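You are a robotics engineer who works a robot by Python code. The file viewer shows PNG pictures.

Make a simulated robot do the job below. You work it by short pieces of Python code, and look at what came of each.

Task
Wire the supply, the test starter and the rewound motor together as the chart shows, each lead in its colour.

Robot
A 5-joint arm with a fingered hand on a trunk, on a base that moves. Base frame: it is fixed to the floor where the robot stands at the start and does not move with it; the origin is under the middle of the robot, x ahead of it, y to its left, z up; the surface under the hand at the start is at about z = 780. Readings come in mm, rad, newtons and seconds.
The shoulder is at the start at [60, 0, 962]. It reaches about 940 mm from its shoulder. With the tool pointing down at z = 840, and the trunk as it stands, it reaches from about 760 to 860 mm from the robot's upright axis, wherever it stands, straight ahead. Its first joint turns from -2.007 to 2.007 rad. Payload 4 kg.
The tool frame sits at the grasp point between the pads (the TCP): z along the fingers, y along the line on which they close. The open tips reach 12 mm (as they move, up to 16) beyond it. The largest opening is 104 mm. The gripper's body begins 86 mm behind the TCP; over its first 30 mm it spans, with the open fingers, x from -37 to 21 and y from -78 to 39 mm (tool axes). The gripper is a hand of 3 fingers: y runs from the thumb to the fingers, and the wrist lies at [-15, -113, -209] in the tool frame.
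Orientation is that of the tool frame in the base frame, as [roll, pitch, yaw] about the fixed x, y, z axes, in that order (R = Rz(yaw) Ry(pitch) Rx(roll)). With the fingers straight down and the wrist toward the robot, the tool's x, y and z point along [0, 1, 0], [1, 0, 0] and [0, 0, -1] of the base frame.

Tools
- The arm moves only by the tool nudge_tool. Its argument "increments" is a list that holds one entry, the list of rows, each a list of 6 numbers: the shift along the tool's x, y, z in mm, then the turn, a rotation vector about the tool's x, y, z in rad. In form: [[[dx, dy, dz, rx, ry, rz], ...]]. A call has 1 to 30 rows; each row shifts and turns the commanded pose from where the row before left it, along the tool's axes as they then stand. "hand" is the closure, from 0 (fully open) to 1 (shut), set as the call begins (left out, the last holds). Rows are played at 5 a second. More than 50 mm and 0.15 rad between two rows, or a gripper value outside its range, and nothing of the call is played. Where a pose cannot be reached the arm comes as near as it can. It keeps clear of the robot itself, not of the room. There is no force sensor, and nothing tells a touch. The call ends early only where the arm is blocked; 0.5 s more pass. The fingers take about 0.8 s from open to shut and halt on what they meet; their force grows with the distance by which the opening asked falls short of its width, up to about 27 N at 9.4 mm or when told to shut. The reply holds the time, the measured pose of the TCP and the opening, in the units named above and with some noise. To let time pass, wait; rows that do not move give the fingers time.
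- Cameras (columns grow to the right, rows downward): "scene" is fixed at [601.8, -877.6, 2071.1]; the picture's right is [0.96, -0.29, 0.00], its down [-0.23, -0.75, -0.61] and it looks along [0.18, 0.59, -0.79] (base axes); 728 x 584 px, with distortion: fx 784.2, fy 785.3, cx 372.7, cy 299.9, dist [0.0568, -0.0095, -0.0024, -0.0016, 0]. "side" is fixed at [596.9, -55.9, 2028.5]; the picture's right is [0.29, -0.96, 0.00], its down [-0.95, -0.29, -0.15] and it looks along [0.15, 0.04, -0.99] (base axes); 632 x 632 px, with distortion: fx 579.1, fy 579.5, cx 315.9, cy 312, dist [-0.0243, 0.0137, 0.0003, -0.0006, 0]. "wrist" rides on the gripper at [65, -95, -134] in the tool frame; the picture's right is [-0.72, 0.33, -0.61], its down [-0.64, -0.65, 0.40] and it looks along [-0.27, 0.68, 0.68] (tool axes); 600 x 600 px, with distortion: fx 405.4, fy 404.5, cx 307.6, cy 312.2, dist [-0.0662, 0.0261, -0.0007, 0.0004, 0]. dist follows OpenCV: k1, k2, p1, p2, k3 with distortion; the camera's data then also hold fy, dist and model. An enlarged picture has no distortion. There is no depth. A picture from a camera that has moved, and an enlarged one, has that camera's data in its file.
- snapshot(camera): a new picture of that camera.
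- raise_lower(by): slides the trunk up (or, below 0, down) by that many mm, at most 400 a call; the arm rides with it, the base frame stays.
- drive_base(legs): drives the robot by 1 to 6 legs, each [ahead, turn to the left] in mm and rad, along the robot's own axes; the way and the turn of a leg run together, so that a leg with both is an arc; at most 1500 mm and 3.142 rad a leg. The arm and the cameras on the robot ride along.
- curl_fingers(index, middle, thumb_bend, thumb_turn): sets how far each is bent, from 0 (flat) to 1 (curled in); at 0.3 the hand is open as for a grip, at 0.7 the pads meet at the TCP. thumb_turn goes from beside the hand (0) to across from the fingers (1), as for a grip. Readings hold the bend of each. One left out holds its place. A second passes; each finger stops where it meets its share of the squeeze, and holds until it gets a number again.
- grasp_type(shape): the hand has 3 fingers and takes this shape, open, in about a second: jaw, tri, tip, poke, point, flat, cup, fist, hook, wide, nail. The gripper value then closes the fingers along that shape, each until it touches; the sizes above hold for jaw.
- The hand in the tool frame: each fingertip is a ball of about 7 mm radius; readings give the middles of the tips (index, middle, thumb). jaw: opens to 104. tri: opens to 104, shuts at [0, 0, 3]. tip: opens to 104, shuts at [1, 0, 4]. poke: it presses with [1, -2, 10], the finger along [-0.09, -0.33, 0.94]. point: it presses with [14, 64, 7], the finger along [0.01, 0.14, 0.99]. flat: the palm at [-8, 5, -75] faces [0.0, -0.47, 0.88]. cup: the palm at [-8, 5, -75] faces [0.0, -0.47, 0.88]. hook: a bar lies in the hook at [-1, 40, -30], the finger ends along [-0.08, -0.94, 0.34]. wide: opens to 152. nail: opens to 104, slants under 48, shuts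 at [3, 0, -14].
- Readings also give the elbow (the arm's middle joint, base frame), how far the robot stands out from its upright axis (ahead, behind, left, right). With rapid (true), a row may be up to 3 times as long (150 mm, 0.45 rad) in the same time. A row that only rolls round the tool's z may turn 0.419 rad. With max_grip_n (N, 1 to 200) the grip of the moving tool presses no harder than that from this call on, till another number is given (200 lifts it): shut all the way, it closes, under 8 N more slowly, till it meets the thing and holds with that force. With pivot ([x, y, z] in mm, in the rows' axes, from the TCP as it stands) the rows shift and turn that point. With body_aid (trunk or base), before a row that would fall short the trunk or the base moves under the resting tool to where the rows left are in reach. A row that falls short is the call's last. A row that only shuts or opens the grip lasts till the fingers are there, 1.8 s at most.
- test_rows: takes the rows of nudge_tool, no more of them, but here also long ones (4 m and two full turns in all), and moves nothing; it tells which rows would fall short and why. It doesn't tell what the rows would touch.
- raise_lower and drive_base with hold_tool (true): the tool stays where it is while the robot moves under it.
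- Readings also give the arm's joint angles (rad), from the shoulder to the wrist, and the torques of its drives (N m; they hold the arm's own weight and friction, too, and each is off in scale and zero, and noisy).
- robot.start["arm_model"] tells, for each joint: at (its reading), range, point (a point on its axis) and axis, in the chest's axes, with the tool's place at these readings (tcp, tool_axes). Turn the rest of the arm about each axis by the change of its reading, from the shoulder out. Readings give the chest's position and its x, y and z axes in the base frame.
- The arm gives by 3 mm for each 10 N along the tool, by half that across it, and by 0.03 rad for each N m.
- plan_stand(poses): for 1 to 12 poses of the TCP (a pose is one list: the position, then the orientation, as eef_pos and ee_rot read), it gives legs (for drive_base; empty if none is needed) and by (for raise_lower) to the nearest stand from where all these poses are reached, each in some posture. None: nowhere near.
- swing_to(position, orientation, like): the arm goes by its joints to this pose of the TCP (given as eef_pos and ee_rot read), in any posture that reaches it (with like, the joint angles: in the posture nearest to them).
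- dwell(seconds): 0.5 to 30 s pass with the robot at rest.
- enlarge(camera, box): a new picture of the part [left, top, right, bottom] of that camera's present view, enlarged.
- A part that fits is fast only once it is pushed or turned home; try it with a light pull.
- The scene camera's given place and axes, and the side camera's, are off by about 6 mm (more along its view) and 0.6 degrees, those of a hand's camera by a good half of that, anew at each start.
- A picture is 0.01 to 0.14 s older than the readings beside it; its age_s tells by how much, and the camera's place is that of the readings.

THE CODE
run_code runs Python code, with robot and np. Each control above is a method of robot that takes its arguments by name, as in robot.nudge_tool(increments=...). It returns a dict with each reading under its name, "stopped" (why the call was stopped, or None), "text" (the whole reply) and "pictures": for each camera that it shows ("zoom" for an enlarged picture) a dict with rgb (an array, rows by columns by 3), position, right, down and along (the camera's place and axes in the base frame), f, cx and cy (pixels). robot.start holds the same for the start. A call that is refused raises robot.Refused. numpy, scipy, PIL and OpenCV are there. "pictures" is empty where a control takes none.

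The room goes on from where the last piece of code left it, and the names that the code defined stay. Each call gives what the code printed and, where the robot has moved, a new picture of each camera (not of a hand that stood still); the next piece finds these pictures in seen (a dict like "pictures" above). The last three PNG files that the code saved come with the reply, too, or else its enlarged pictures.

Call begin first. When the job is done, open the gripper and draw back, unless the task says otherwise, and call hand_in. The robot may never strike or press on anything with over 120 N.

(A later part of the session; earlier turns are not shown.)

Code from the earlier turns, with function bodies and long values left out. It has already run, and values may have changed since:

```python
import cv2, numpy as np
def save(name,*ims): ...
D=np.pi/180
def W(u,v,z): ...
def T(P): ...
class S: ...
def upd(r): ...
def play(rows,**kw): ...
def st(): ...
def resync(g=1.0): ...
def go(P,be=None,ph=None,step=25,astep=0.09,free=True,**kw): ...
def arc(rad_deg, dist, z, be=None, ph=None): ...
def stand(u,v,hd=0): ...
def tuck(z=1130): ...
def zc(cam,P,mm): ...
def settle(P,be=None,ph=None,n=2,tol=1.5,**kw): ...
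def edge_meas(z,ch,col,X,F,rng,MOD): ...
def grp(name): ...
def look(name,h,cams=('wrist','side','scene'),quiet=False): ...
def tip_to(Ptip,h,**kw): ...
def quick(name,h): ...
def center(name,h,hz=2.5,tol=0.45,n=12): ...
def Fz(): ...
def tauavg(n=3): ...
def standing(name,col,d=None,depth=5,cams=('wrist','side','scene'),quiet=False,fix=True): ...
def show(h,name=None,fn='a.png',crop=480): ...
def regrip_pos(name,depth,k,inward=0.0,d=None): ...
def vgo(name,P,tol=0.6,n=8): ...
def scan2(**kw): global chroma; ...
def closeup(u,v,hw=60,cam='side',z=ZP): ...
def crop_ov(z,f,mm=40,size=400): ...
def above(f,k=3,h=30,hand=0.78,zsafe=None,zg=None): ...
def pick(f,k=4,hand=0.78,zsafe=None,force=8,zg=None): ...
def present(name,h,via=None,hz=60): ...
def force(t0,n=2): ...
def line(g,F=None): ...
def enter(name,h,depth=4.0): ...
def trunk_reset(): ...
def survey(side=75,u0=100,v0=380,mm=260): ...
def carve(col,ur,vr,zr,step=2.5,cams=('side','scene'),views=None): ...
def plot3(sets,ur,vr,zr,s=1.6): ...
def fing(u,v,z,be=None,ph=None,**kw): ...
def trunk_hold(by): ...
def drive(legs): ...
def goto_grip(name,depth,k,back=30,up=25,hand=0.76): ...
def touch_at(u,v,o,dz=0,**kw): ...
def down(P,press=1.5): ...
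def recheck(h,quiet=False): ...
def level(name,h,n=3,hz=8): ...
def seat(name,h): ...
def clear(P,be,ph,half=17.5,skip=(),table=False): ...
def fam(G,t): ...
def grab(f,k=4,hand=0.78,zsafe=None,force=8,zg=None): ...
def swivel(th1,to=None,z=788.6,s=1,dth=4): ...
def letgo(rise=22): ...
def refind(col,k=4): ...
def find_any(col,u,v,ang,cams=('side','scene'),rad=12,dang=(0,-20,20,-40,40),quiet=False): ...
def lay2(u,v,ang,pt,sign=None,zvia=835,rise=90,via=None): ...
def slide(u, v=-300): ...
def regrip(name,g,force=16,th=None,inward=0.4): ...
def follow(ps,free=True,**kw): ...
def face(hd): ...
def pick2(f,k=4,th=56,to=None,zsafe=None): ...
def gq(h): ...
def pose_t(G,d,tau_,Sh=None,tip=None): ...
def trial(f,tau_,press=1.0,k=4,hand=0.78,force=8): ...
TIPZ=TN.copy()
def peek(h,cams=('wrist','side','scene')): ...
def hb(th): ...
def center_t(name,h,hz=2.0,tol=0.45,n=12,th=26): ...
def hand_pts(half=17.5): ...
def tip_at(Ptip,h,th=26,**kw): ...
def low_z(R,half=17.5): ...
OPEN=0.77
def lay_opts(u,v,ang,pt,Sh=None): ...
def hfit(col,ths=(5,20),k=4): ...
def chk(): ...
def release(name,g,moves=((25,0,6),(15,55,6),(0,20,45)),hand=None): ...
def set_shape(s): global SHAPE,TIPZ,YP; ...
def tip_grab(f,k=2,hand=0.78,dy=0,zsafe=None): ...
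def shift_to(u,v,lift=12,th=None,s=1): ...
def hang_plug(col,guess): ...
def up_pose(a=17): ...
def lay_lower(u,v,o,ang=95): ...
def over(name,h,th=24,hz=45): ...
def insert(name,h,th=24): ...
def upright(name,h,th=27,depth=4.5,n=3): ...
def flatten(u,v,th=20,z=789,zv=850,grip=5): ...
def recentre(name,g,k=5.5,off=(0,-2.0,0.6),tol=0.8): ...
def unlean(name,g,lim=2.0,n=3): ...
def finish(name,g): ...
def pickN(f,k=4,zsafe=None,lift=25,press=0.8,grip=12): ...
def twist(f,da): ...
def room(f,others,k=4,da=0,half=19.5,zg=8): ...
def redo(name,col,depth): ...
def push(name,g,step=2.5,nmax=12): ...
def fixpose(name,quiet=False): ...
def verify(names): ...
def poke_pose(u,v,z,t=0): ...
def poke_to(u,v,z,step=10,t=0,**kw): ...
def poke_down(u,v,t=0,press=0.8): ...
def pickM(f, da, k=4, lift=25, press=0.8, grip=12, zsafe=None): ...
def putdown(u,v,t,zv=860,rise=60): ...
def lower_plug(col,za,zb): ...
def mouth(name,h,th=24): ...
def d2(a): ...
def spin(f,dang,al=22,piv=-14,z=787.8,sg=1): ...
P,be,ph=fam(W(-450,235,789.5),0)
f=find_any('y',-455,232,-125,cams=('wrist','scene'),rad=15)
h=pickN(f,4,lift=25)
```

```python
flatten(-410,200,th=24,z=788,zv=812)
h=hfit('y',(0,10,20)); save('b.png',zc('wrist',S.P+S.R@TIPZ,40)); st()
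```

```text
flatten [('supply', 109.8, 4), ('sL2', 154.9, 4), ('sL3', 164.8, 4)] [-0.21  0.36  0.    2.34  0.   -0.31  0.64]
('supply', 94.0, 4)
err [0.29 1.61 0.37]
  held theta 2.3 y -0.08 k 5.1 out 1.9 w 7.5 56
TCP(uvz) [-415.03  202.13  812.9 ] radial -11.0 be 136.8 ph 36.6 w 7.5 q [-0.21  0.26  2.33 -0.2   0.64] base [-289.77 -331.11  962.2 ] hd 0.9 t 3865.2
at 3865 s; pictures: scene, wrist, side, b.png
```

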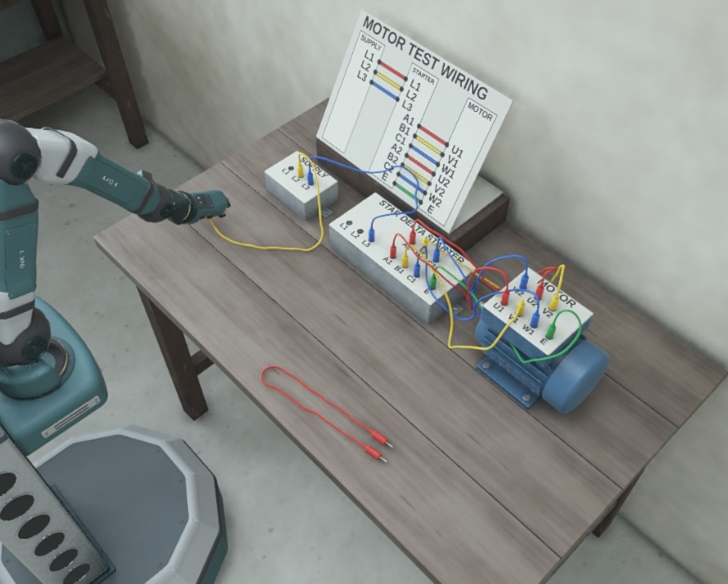

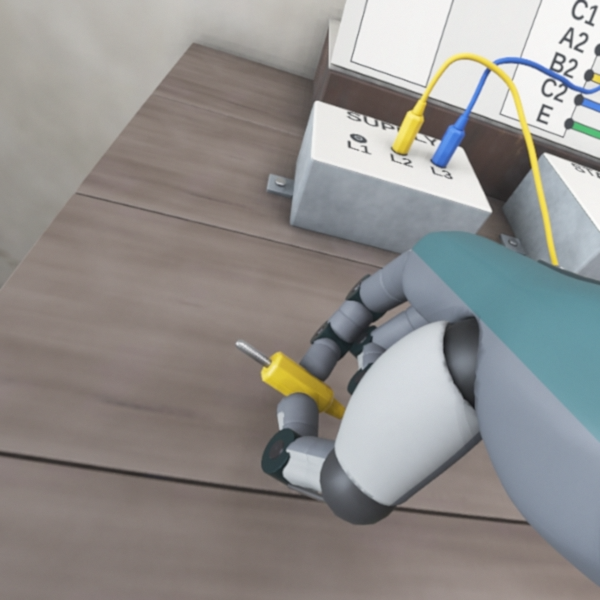

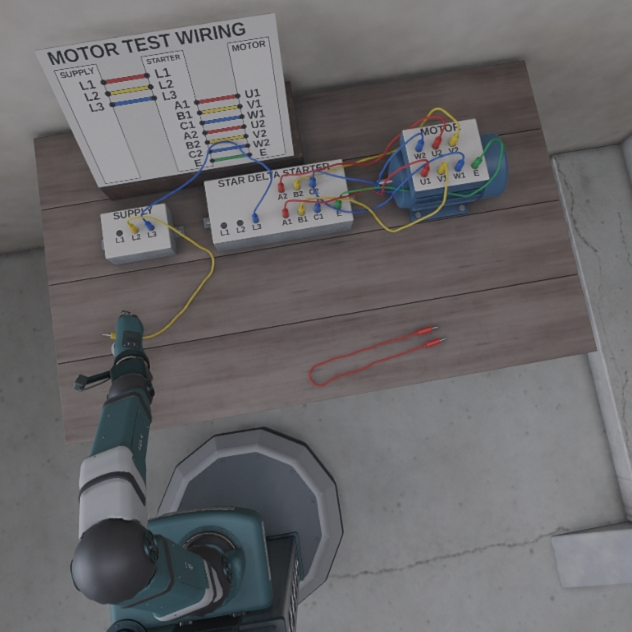

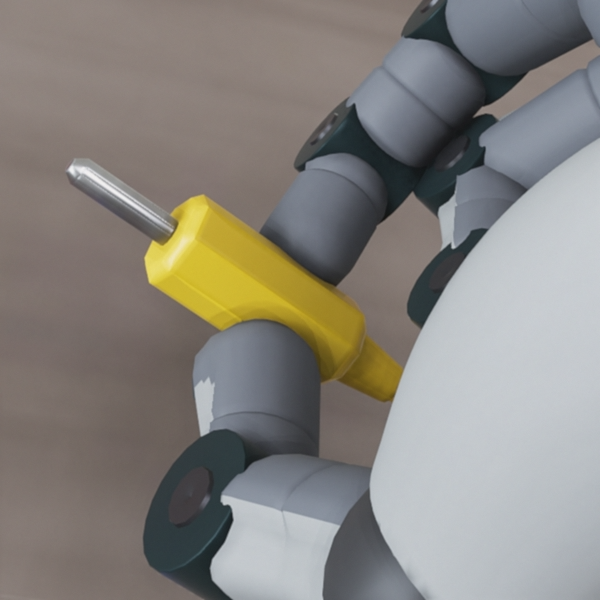

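```python
go(W(-340,185,880),140*D,10*D,step=14); chk()
go(W(-230,190,925),135*D,-20*D,step=14); chk()
go(W(-140,230,950),*hb(24),step=14); chk()
h=hfit('y',(0,10))
za=zc('scene',W(-180,330,850),220); zb=zc('side',W(-180,330,850),220); save('c.png',za,zb); st()
```

```text
held theta -0.9 y -0.06 k 4.7 out 2.0 w 7.1 50
TCP(uvz) [-139.88  229.75  949.8 ] radial 13.2 be 109.0 ph -74.8 w 7.1 q [ 0.22  0.04  2.41 -0.55 -1.31] base [-289.73 -331.02  962.2 ] hd 0.9 t 3872.8
at 3873 s; pictures: scene, wrist, side, c.png
```

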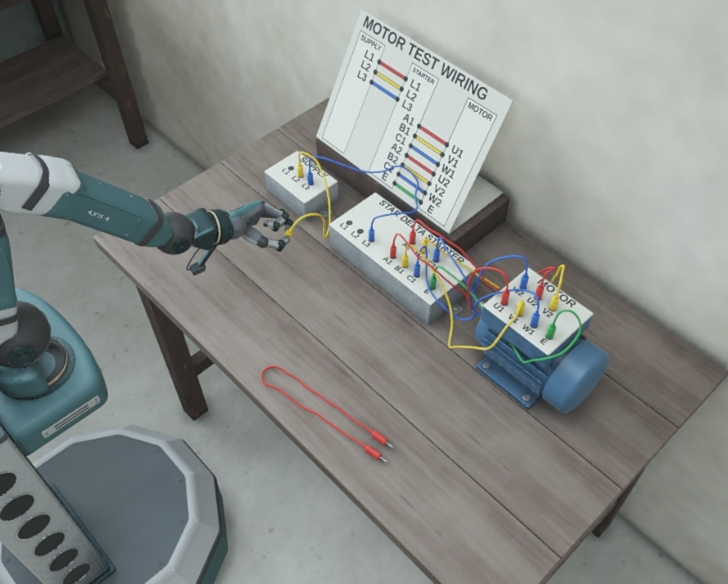

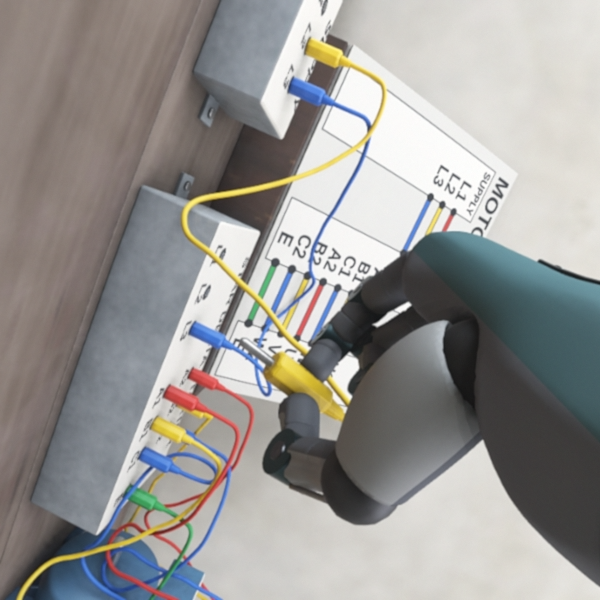

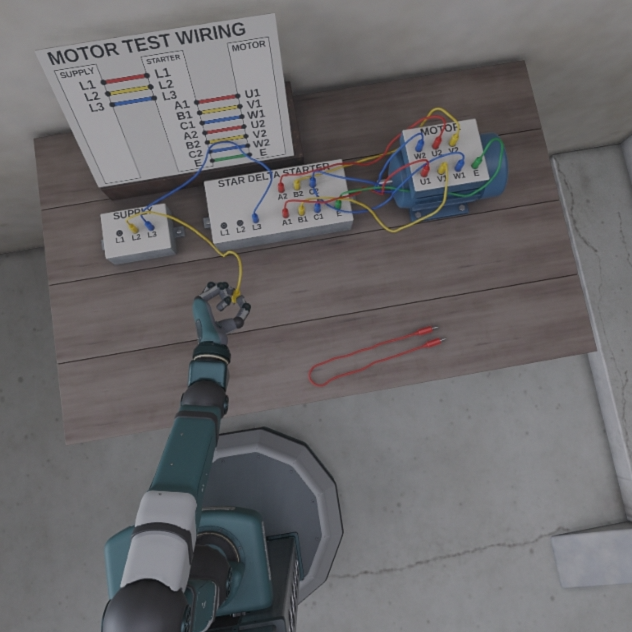

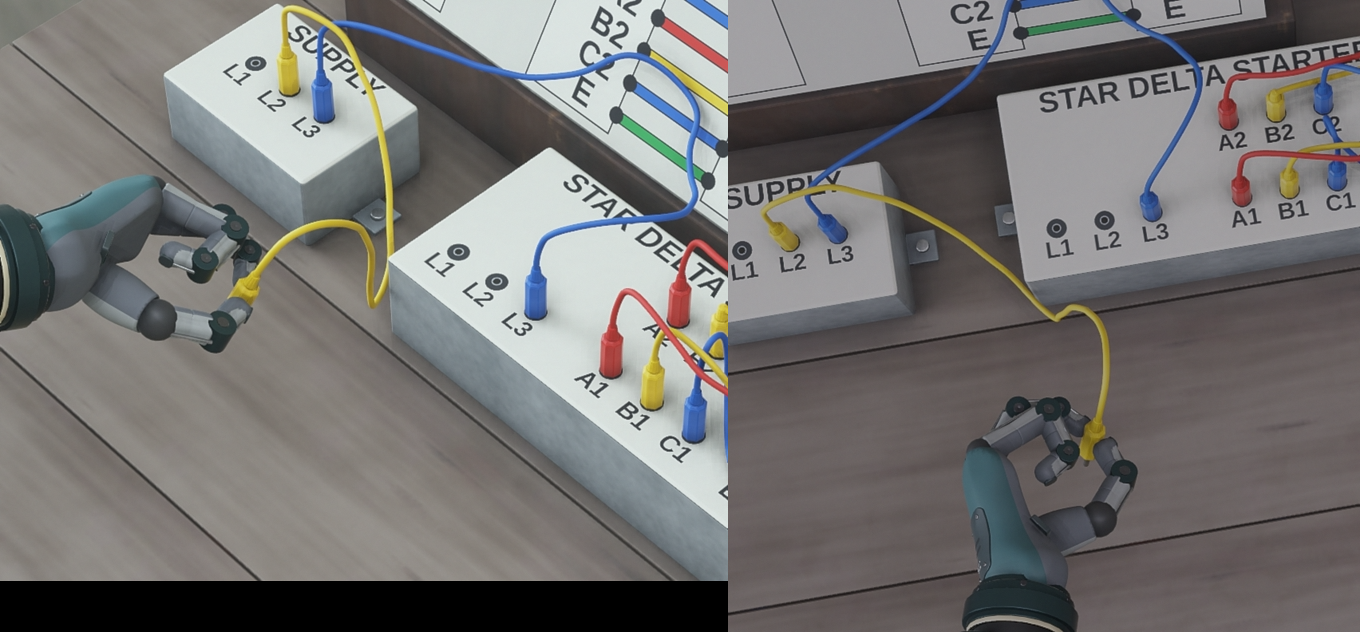

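```python
go(W(-110,290,1040),step=14); chk()
go(W(-105,400,1050),step=14); chk()
print(clear(S.Pc,S.be,S.ph,13))
za=zc('scene',W(-180,400,900),220); zb=zc('side',W(-180,400,900),220); save('b.png',za,zb); st()
```

```text
[('chart', 94.4, 4), ('L3', 159.8, 1), ('A1', 173.4, 3)]
TCP(uvz) [-105.81  398.99 1050.6 ] radial 12.8 be 109.2 ph -74.9 w 7.1 q [ 0.21  0.33  1.7  -0.12 -1.31] base [-289.77 -331.11  962.2 ] hd 0.9 t 3877.2
at 3877 s; pictures: scene, wrist, side, b.png
```

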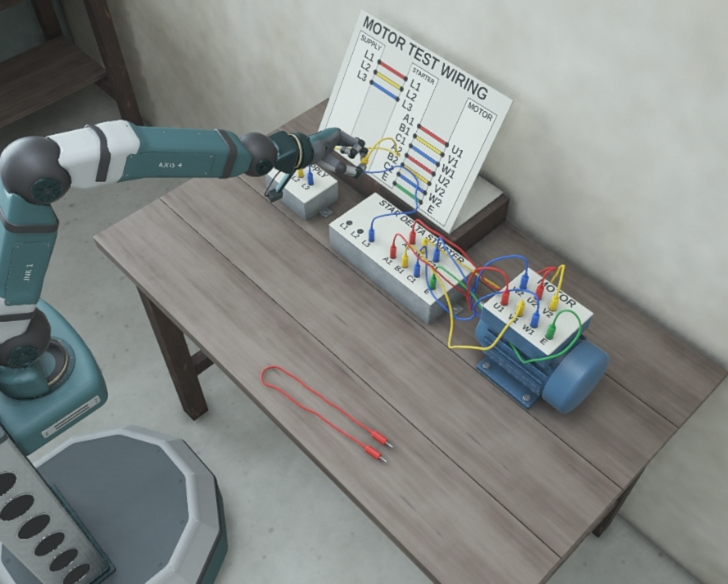

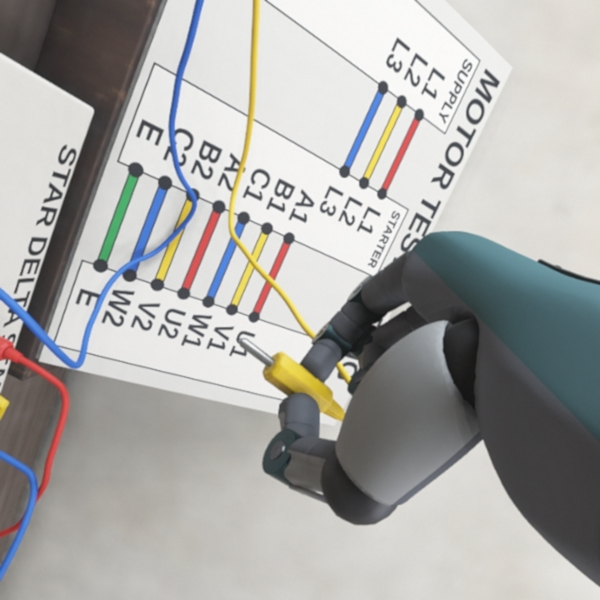

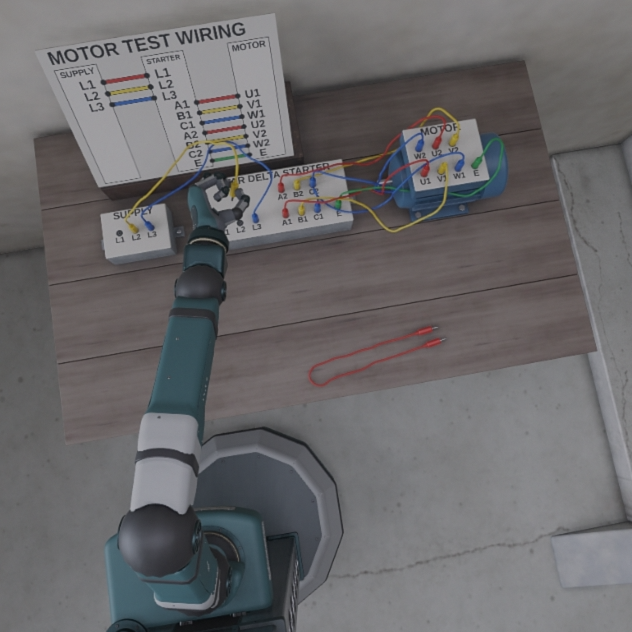

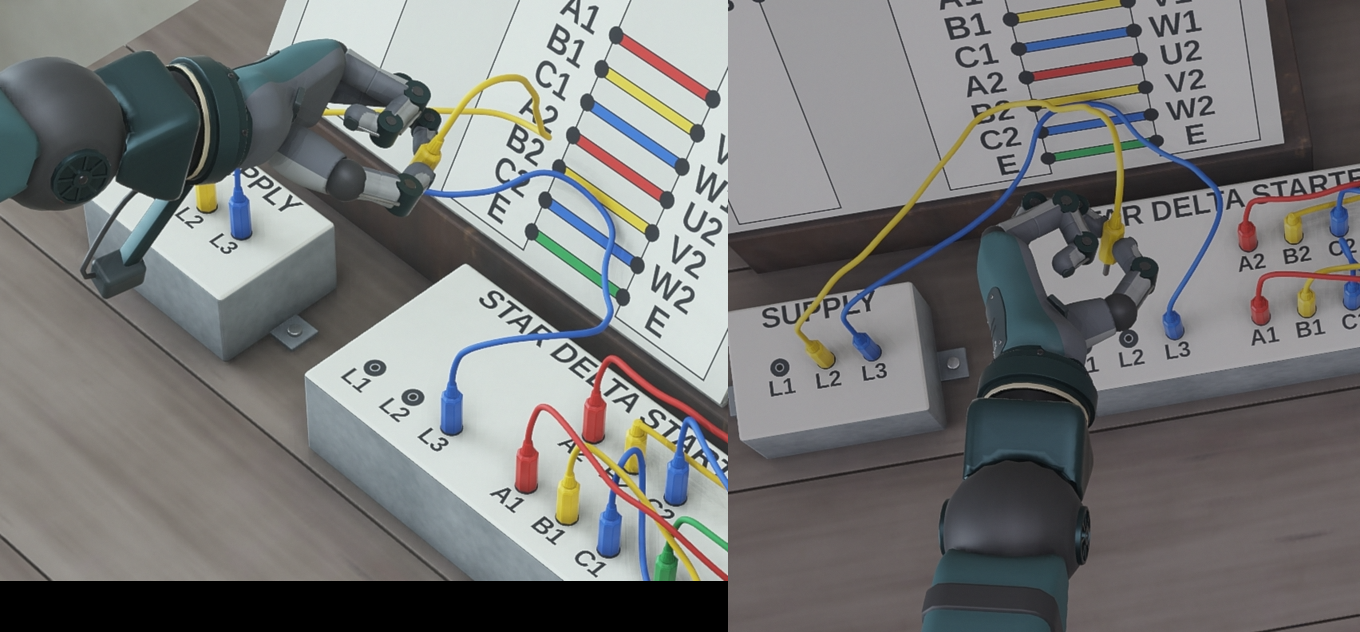

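```python
go(W(-112,402,960),step=14); chk(); h=hfit('y',(0,10,-10))
h=over('L2',h,th=24,hz=35); st()
```

```text
held theta 1.8 y -0.03 k 4.8 out 1.9 w 7.1 52
  held theta 2.8 y -0.02 k 4.8 out 2.0 w 7.1 51
fixpose ['L1', 'L2'] d [ 0.33 -0.04  0.39] [ 0.03  0.02 -0.01] rms 0.03
held: theta 0.5 pt [ 1.   -0.05  0.01] k 4.9 off [-0.12 -2.15  1.77] tt [ 38.01  -3.88 -12.5 ] [57, 43, 34] 123 dil [-0.09 -0.1  -0.02]
L2 tip-socket [-1.27 -1.81 12.57] tilt [-16.12 -16.22] w 7.1 P-Pc [-0.5  -0.04  0.2 ]
heading 52 [('L3', 5.1, 1), ('starter', 23.6, 2), ('A1', 58.9, 3)]
TCP(uvz) [-111.54  409.6   892.29] radial 12.1 be 108.9 ph -75.0 w 7.1 q [ 0.2   0.58  1.81 -0.49 -1.31] base [-289.73 -331.02  962.2 ] hd 0.9 t 3881.7
at 3882 s; pictures: scene, wrist, side, a.png
```

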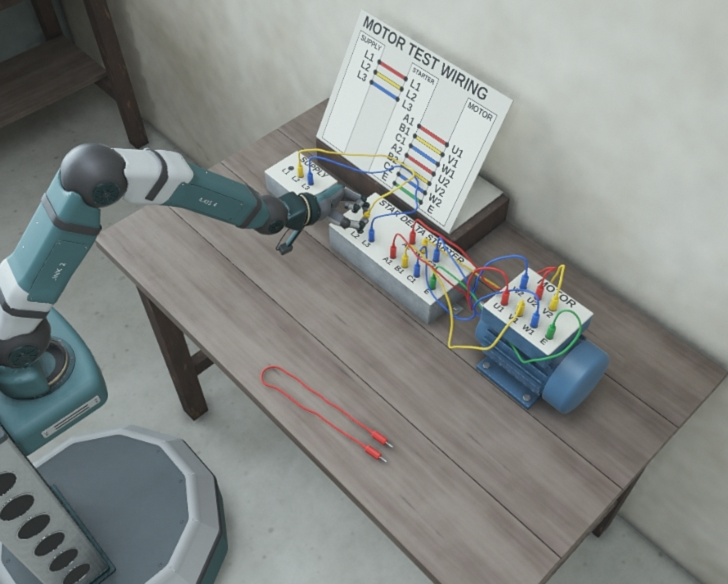

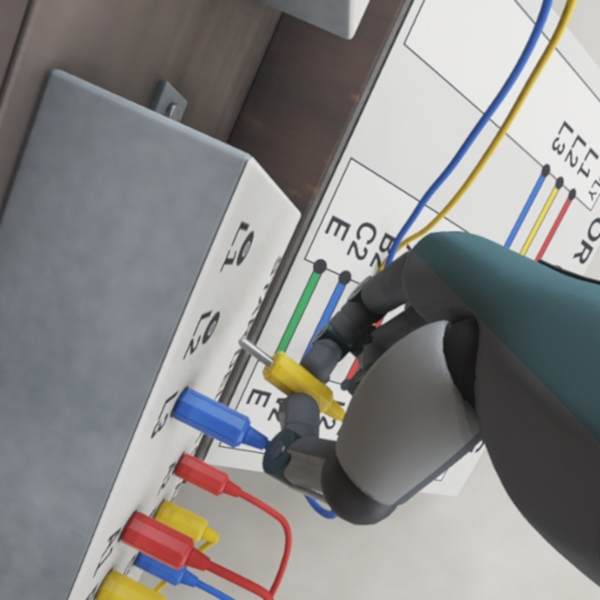

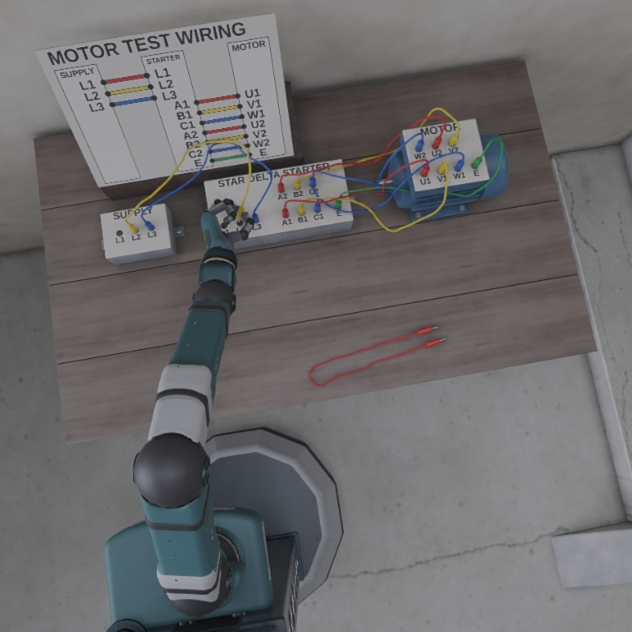

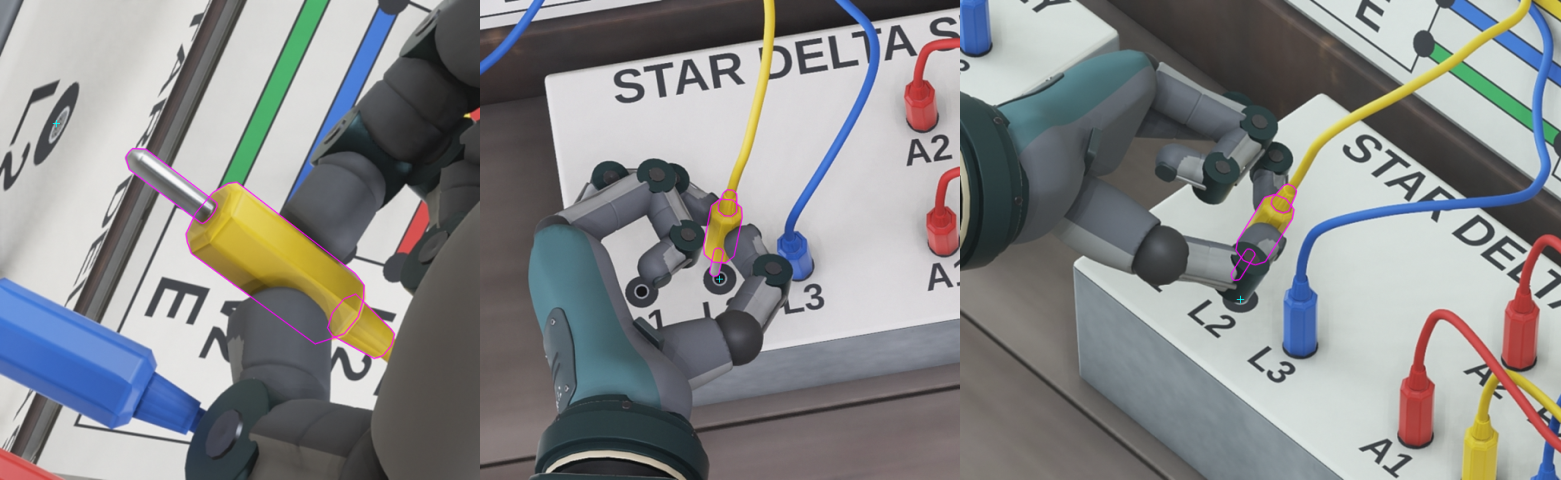

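```python
h=mouth('L2',h,24); g=upright('L2',h,n=4); g,ok=finish('L2',g); print(ok); show(g,'L2',fn='c.png')
```

```text
L2 tip-socket [-0.64  0.53  6.03] tilt [-16.17 -16.14] w 7.1 P-Pc [-0.66  0.42  0.05]
  e [ 0.03 -0.02  4.4 ]
L2 tip-socket [-0.04 -0.17  4.43] tilt [-16.26 -16.19] w 7.1 P-Pc [ 0.02 -0.11  0.46]
L2 tip-socket [-0.48 -0.69 -2.03] tilt [-16.79 -16.87] w 7.1 P-Pc [-0.04  0.01  0.24]
F [-0.13 -0.29  0.03]
  depth 2.5 tilt [-12.5 -13.5] k 5.0 off [-0.3 -2.3  1.6] [58, 43, 28] 120 w 7.1 F [ 0.3 -0.1  0.3] give 0.8
  depth 2.2 tilt [-5.6 -8.7] k 4.0 off [-0.2 -1.1  0.5] [58, 36, 32] 115 w 6.3 F [-0.2 -0.7  1.8] give 1.0
  depth 4.0 tilt [-2.1 -5. ] k 4.2 off [-0.2 -0.8  0.4] [60, 31, 37] 120 w 5.5 F [0.2 0.6 1.7] give 0.4
  depth 4.4 tilt [0.2 0.2] k 4.5 off [-0.2 -0.6  0.4] [64, 27, 34] 116 w 5.4 F [0.2 0.9 1.5] give 0.6
  depth 4.4 tilt [1.  0.3] k 4.5 off [ 0.1 -0.5 -0.2] [62, 28, 33] 111 w 5.3 F None give 0.7
  depth 5.6 tilt [1.6 0.7] k 3.8 off [ 0.2 -0.8 -0.3] [60, 29, 34] 112 w 5.7 F [ 0.2 -0.6  2.6] give 1.1
  depth 8.3 tilt [1.4 1.2] k 3.8 off [ 0.1 -0.7 -0.2] [61, 28, 34] 109 w 5.7 F [ 0.5 -0.   2. ] give 1.1
  depth 9.8 tilt [1.  0.1] k 3.7 off [ 0.1 -0.7 -0.1] [60, 27, 32] 104 w 5.7 F [ 0.7 -0.3  4. ] give 1.9
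  depth 10.6 tilt [1.8 0.4] k 3.2 off [-0.  -0.7  0. ] [59, 28, 33] 104 w 5.7 F [ 1.6 -0.2  6.4] give 3.1
  depth 11.5 tilt [1.6 0.7] k 2.7 off [-0.  -0.7  0.1] [60, 27, 32] 104 w 5.9 F [1.3 2.4 7.4] give 4.2
  depth 13.9 tilt [0.6 0.1] k 2.4 off [ 0.1 -0.9 -0.3] [57, 28, 29] 103 w 6.0 F [0.1 1.5 6.9] give 4.0
  depth 15.8 tilt [0.8 0.4] k 2.3 off [ 0.2 -1.1 -0.5] [56, 30, 32] 106 w 6.0 F [0.9 2.4 9.4] give 4.6
True
at 3915 s; pictures: scene, wrist, side, c.png
```

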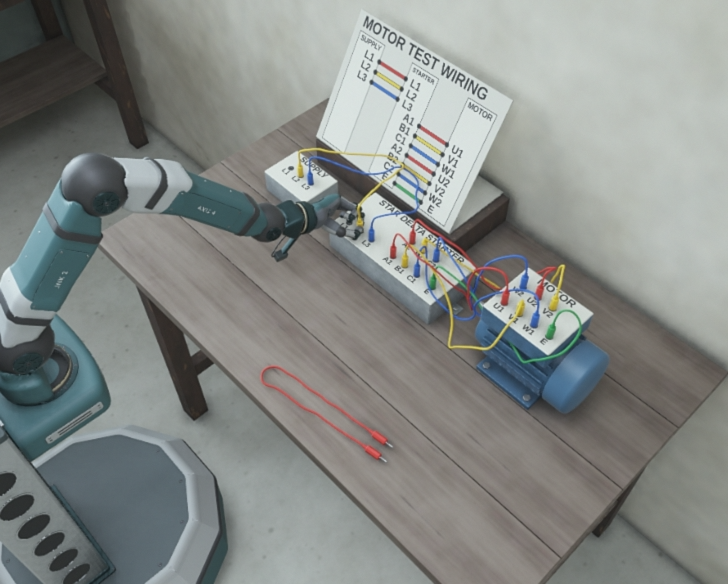

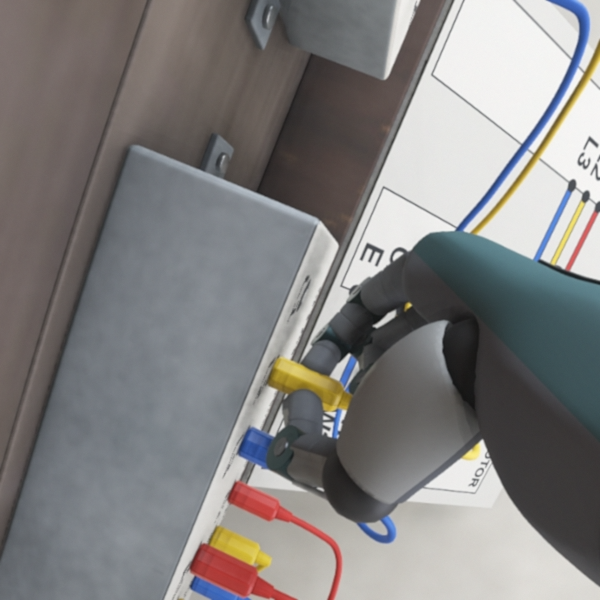

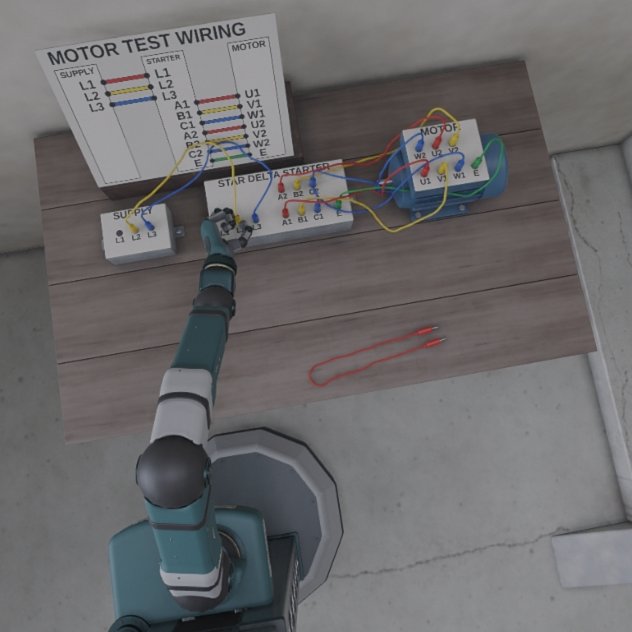

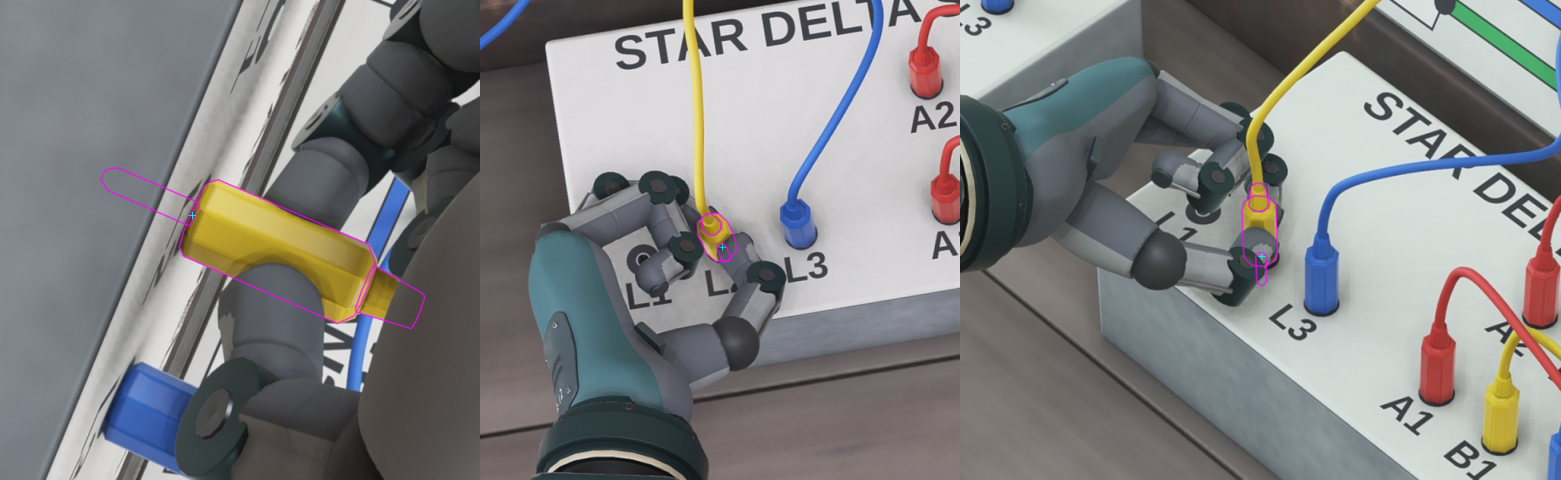

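```python
t=release('L2',g,moves=((25,0,8),(15,25,25),(0,20,40))); trunk_reset()
p=T(S.Pc); go(W(p[0]-10,p[1]-50,1030),step=20); tuck()
verify(['sL2','L2','sL3','L3'])
r1=find_any('r',224,107,83,dang=(0,)); r2=find_any('r',237,78,81,dang=(0,))
save('b.png',closeup(200,100,110,'side')); save('c.png',closeup(90,90,190,'side')); st()
```

```text
no sockets seen
pull test: depth 14.6 give 1.0
L2 final depth 15.8 [-0.51 -0.72] [84, 49, 63]
sL2 y depth 16.0 [ 0.58 -0.62] [50, 69]
L2 y depth 16.3 [-0.39 -0.72] [48, 64]
sL3 b depth 16.0 [ 0.63 -0.46] [47, 65]
L3 b depth 16.2 [-0.57  0.1 ] [41, 61]
r C [224.  107.2 786.5] ang 82.8 [84, 78] 160 med 0.04
r C [237.02  78.41 786.5 ] ang 81.0 [84, 77] 159 med 0.07
TCP(uvz) [-279.06  229.01 1128.8 ] radial 2.8 be 135.0 ph -0.2 w 25.2 q [ 0.03 -0.1   1.73  0.73 -0.  ] base [-289.37 -330.75  960.3 ] hd 0.9 t 3930.3
at 3930 s; pictures: scene, wrist, side, b.png, c.png
```

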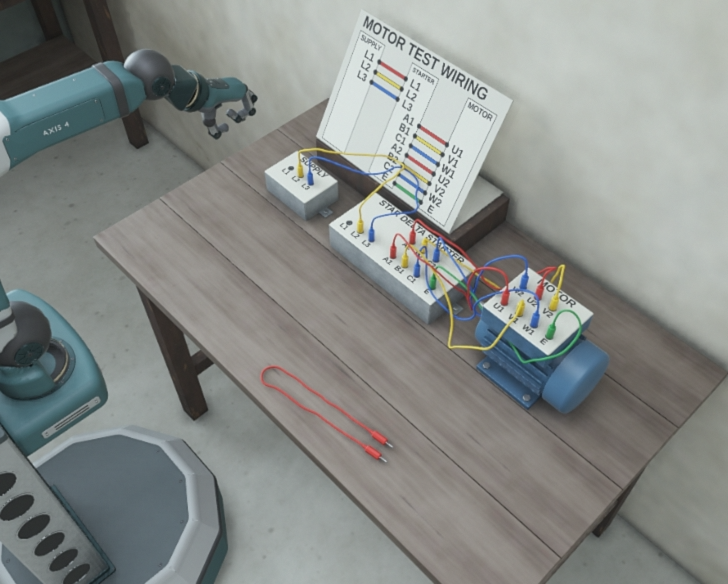

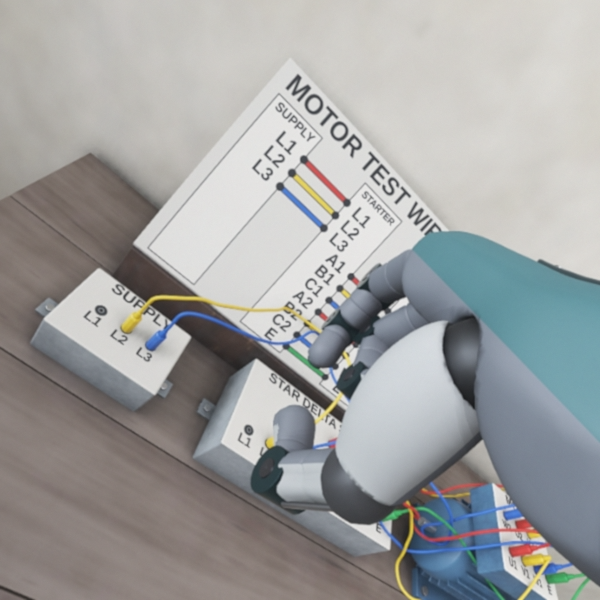

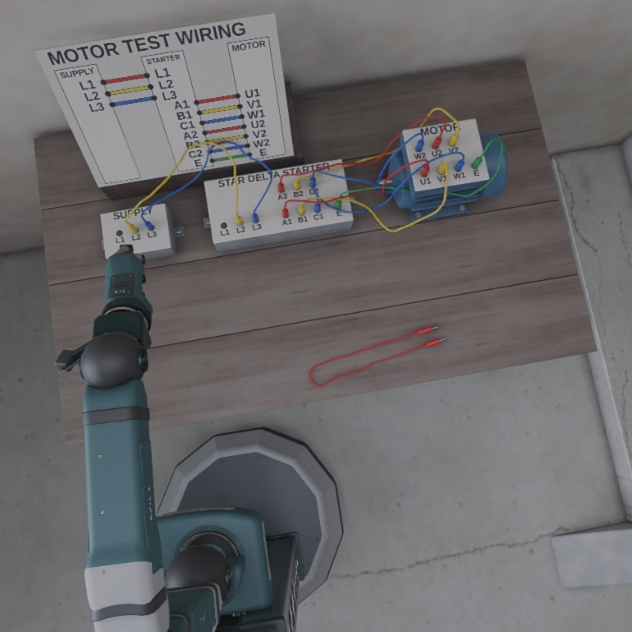

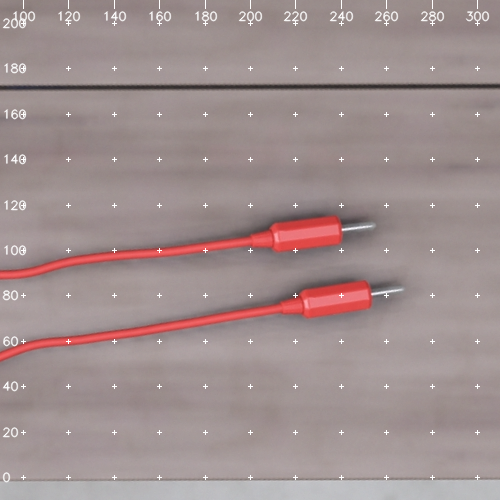

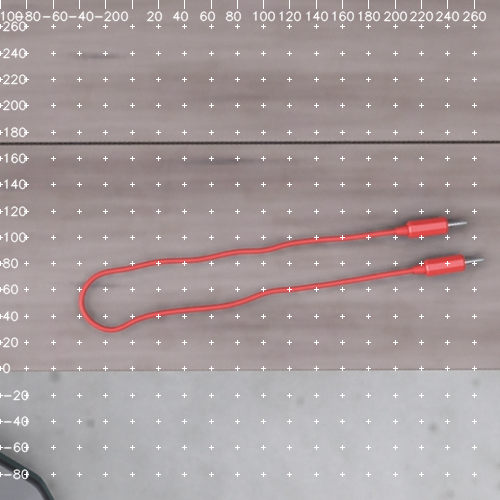

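```python
stand(70,-430,0)
upd(robot.grasp_type(shape='poke')); resync(1.0)
d=np.array([208,88,0])-T(S.S); print(d,np.degrees(np.arctan2(d[0],d[1])),np.hypot(*d[:2]))
arc(np.degrees(np.arctan2(d[0],d[1])),480,950,143*D,0)
poke_to(207,88,860,step=25); settle(poke_pose(207,88,805)[0]); z=zc('wrist',W(215,92,785),50); save('b.png',z); st()
```

```text
TCP(uvz) [  77.3   122.53 1131.8 ] radial 2.5 be 135.1 ph -0.2 w 25.2 q [ 0.03 -0.1   1.72  0.74 -0.  ] base [  69.94 -436.69  960.  ] hd 0.7 t 3939.8
[ 137.4   464.83 -957.1 ] 16.467299648583023 484.7106572531371
TCP(uvz) [207.65  80.37 809.7 ] radial 18.6 be 143.2 ph -0.3 w 0.0 q [0.31 0.25 2.24 0.   0.  ] base [  69.99 -436.6   960.  ] hd 0.6 t 3946.6
at 3947 s; pictures: scene, wrist, side, b.png
```

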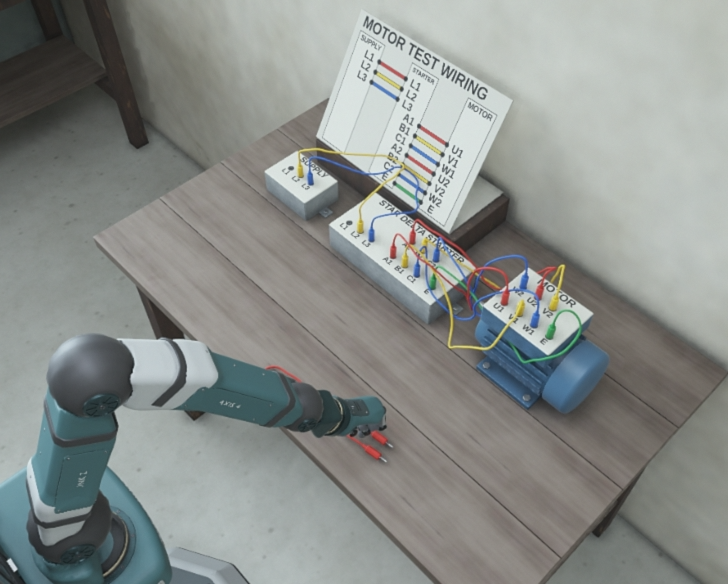

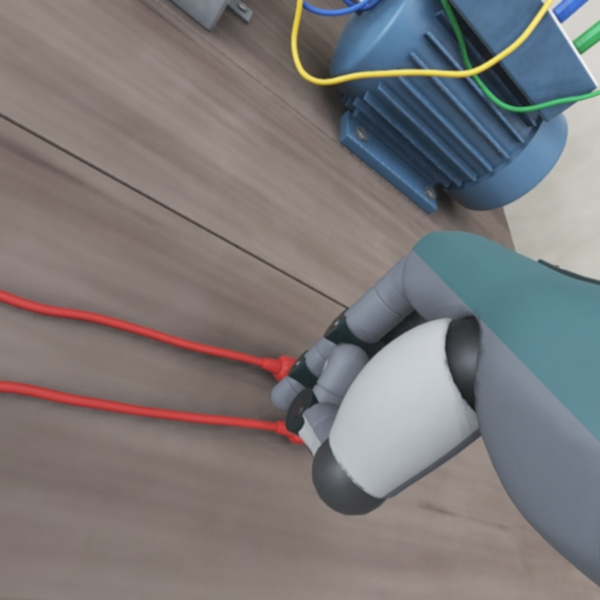

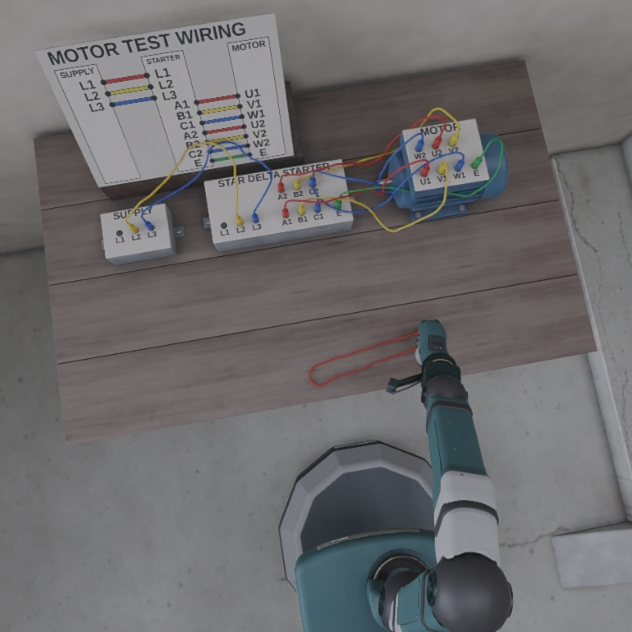

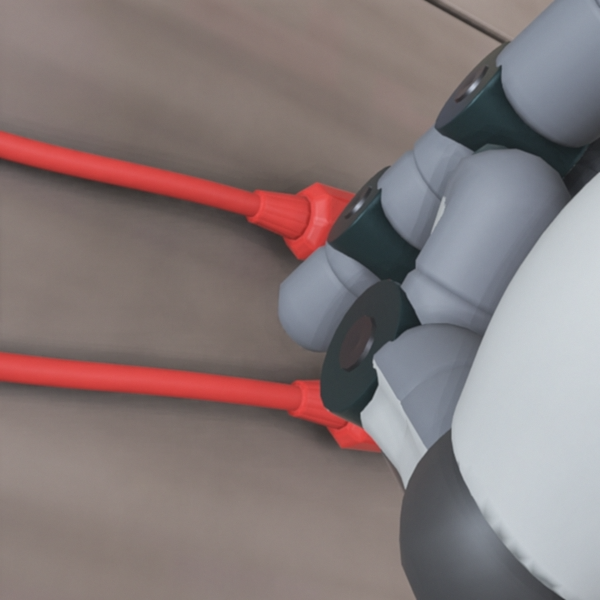

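```python
t0=tauavg(2)
poke_to(207,88,794,step=4); poke_to(207,88,787.8,step=2,free=False); print(S.err,force(t0))
poke_to(213,90,787.8,step=4,free=False); poke_to(220,94,787.8,step=4,free=False)
poke_to(219,120,787.8,step=5,free=False); print(S.err)
za=zc('scene',W(220,120,785),60); zb=zc('wrist',W(215,125,785),60); save('c.png',za,zb)
f=find_any('r',221,134,83,cams=('scene',))
```

```text
[-1.34 -0.29  1.  ] [-0.2   0.08  0.01]
[-1.62 -1.01  1.1 ]
r C [221.95 132.65 786.5 ] ang 77.1 [29] 29 med 0.03
at 3954 s; pictures: scene, wrist, side, c.png
```

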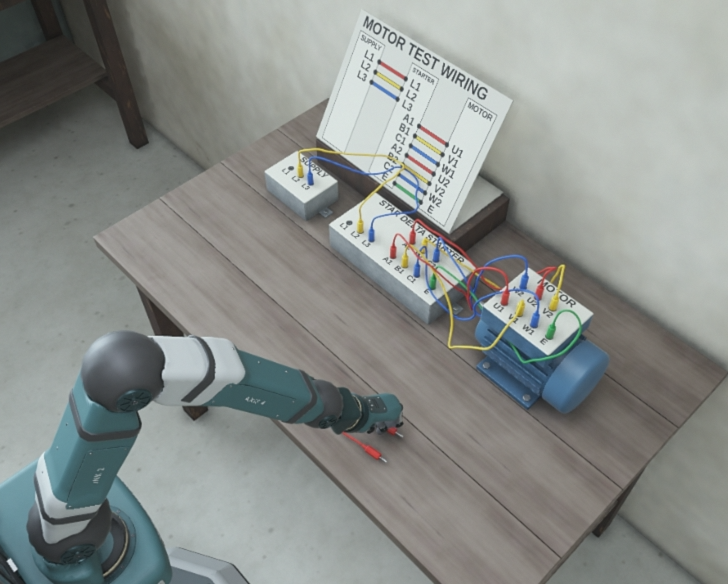

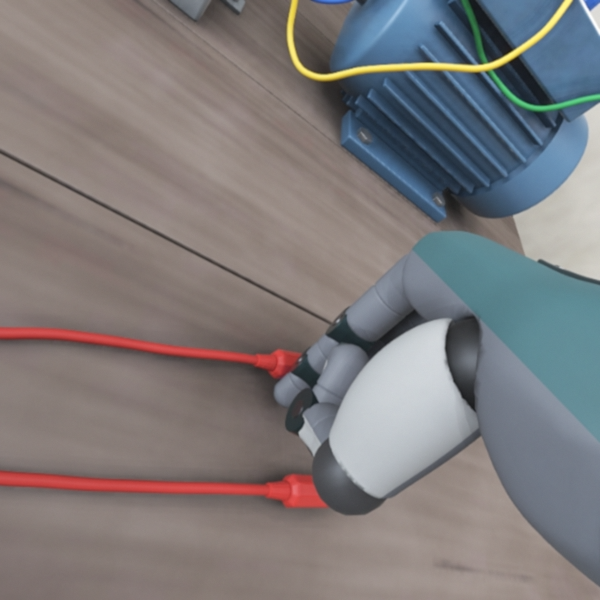

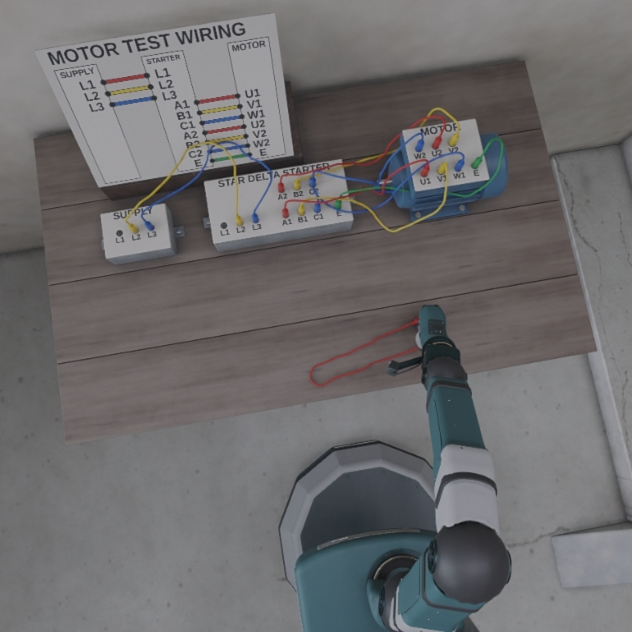

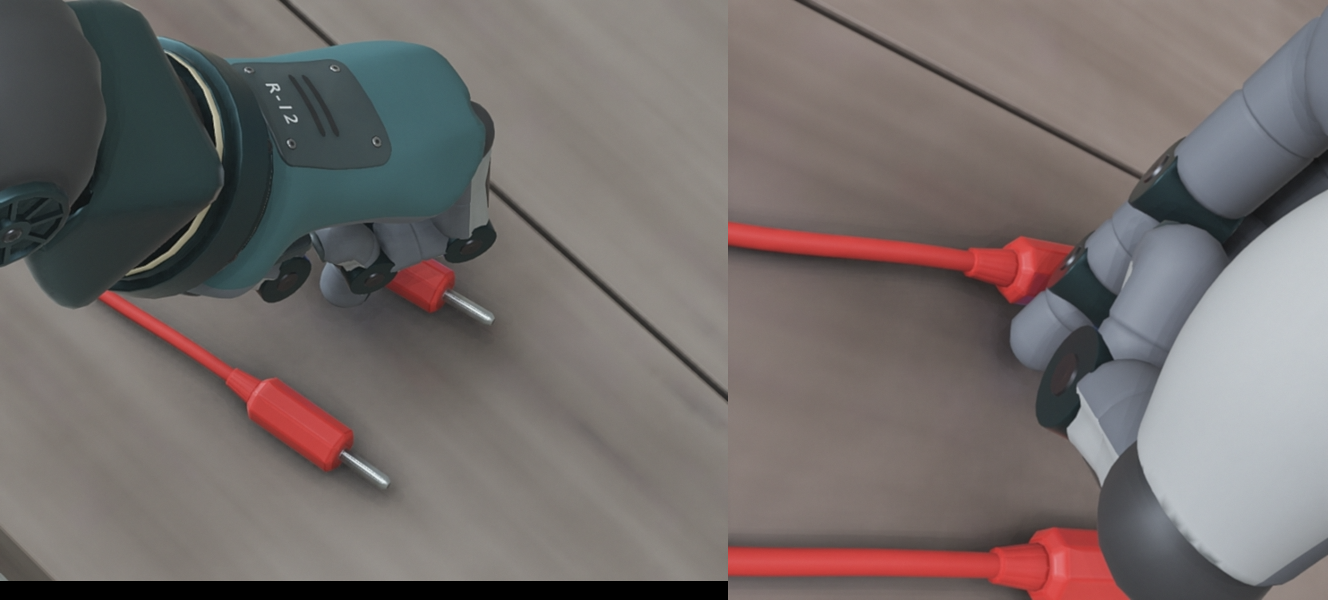

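```python
poke_to(214,115,787.8,step=4,free=False); poke_to(211,118,787.8,step=4,free=False); poke_to(208,140,787.8,step=5,free=False)
poke_to(208,133,788,step=5); poke_to(208,128,830,step=12); 
arc(0,480,950,143*D,0)
r1=find_any('r',218,153,80); r2=find_any('r',237,78,81,dang=(0,))
set_shape('nail')
print(room(r1,[r2])); save('b.png',closeup(200,120,110,'side'))
```

```text
r C [220.9  146.59 786.5 ] ang 74.6 [84, 76] 158 med 0.05
r C [236.83  78.26 786.5 ] ang 81.1 [84, 77] 160 med 0.05
('theta 26 s -1', [(np.float64(12.6), 3)], 'table 1.2', True)
at 3965 s; pictures: scene, wrist, side, b.png
```

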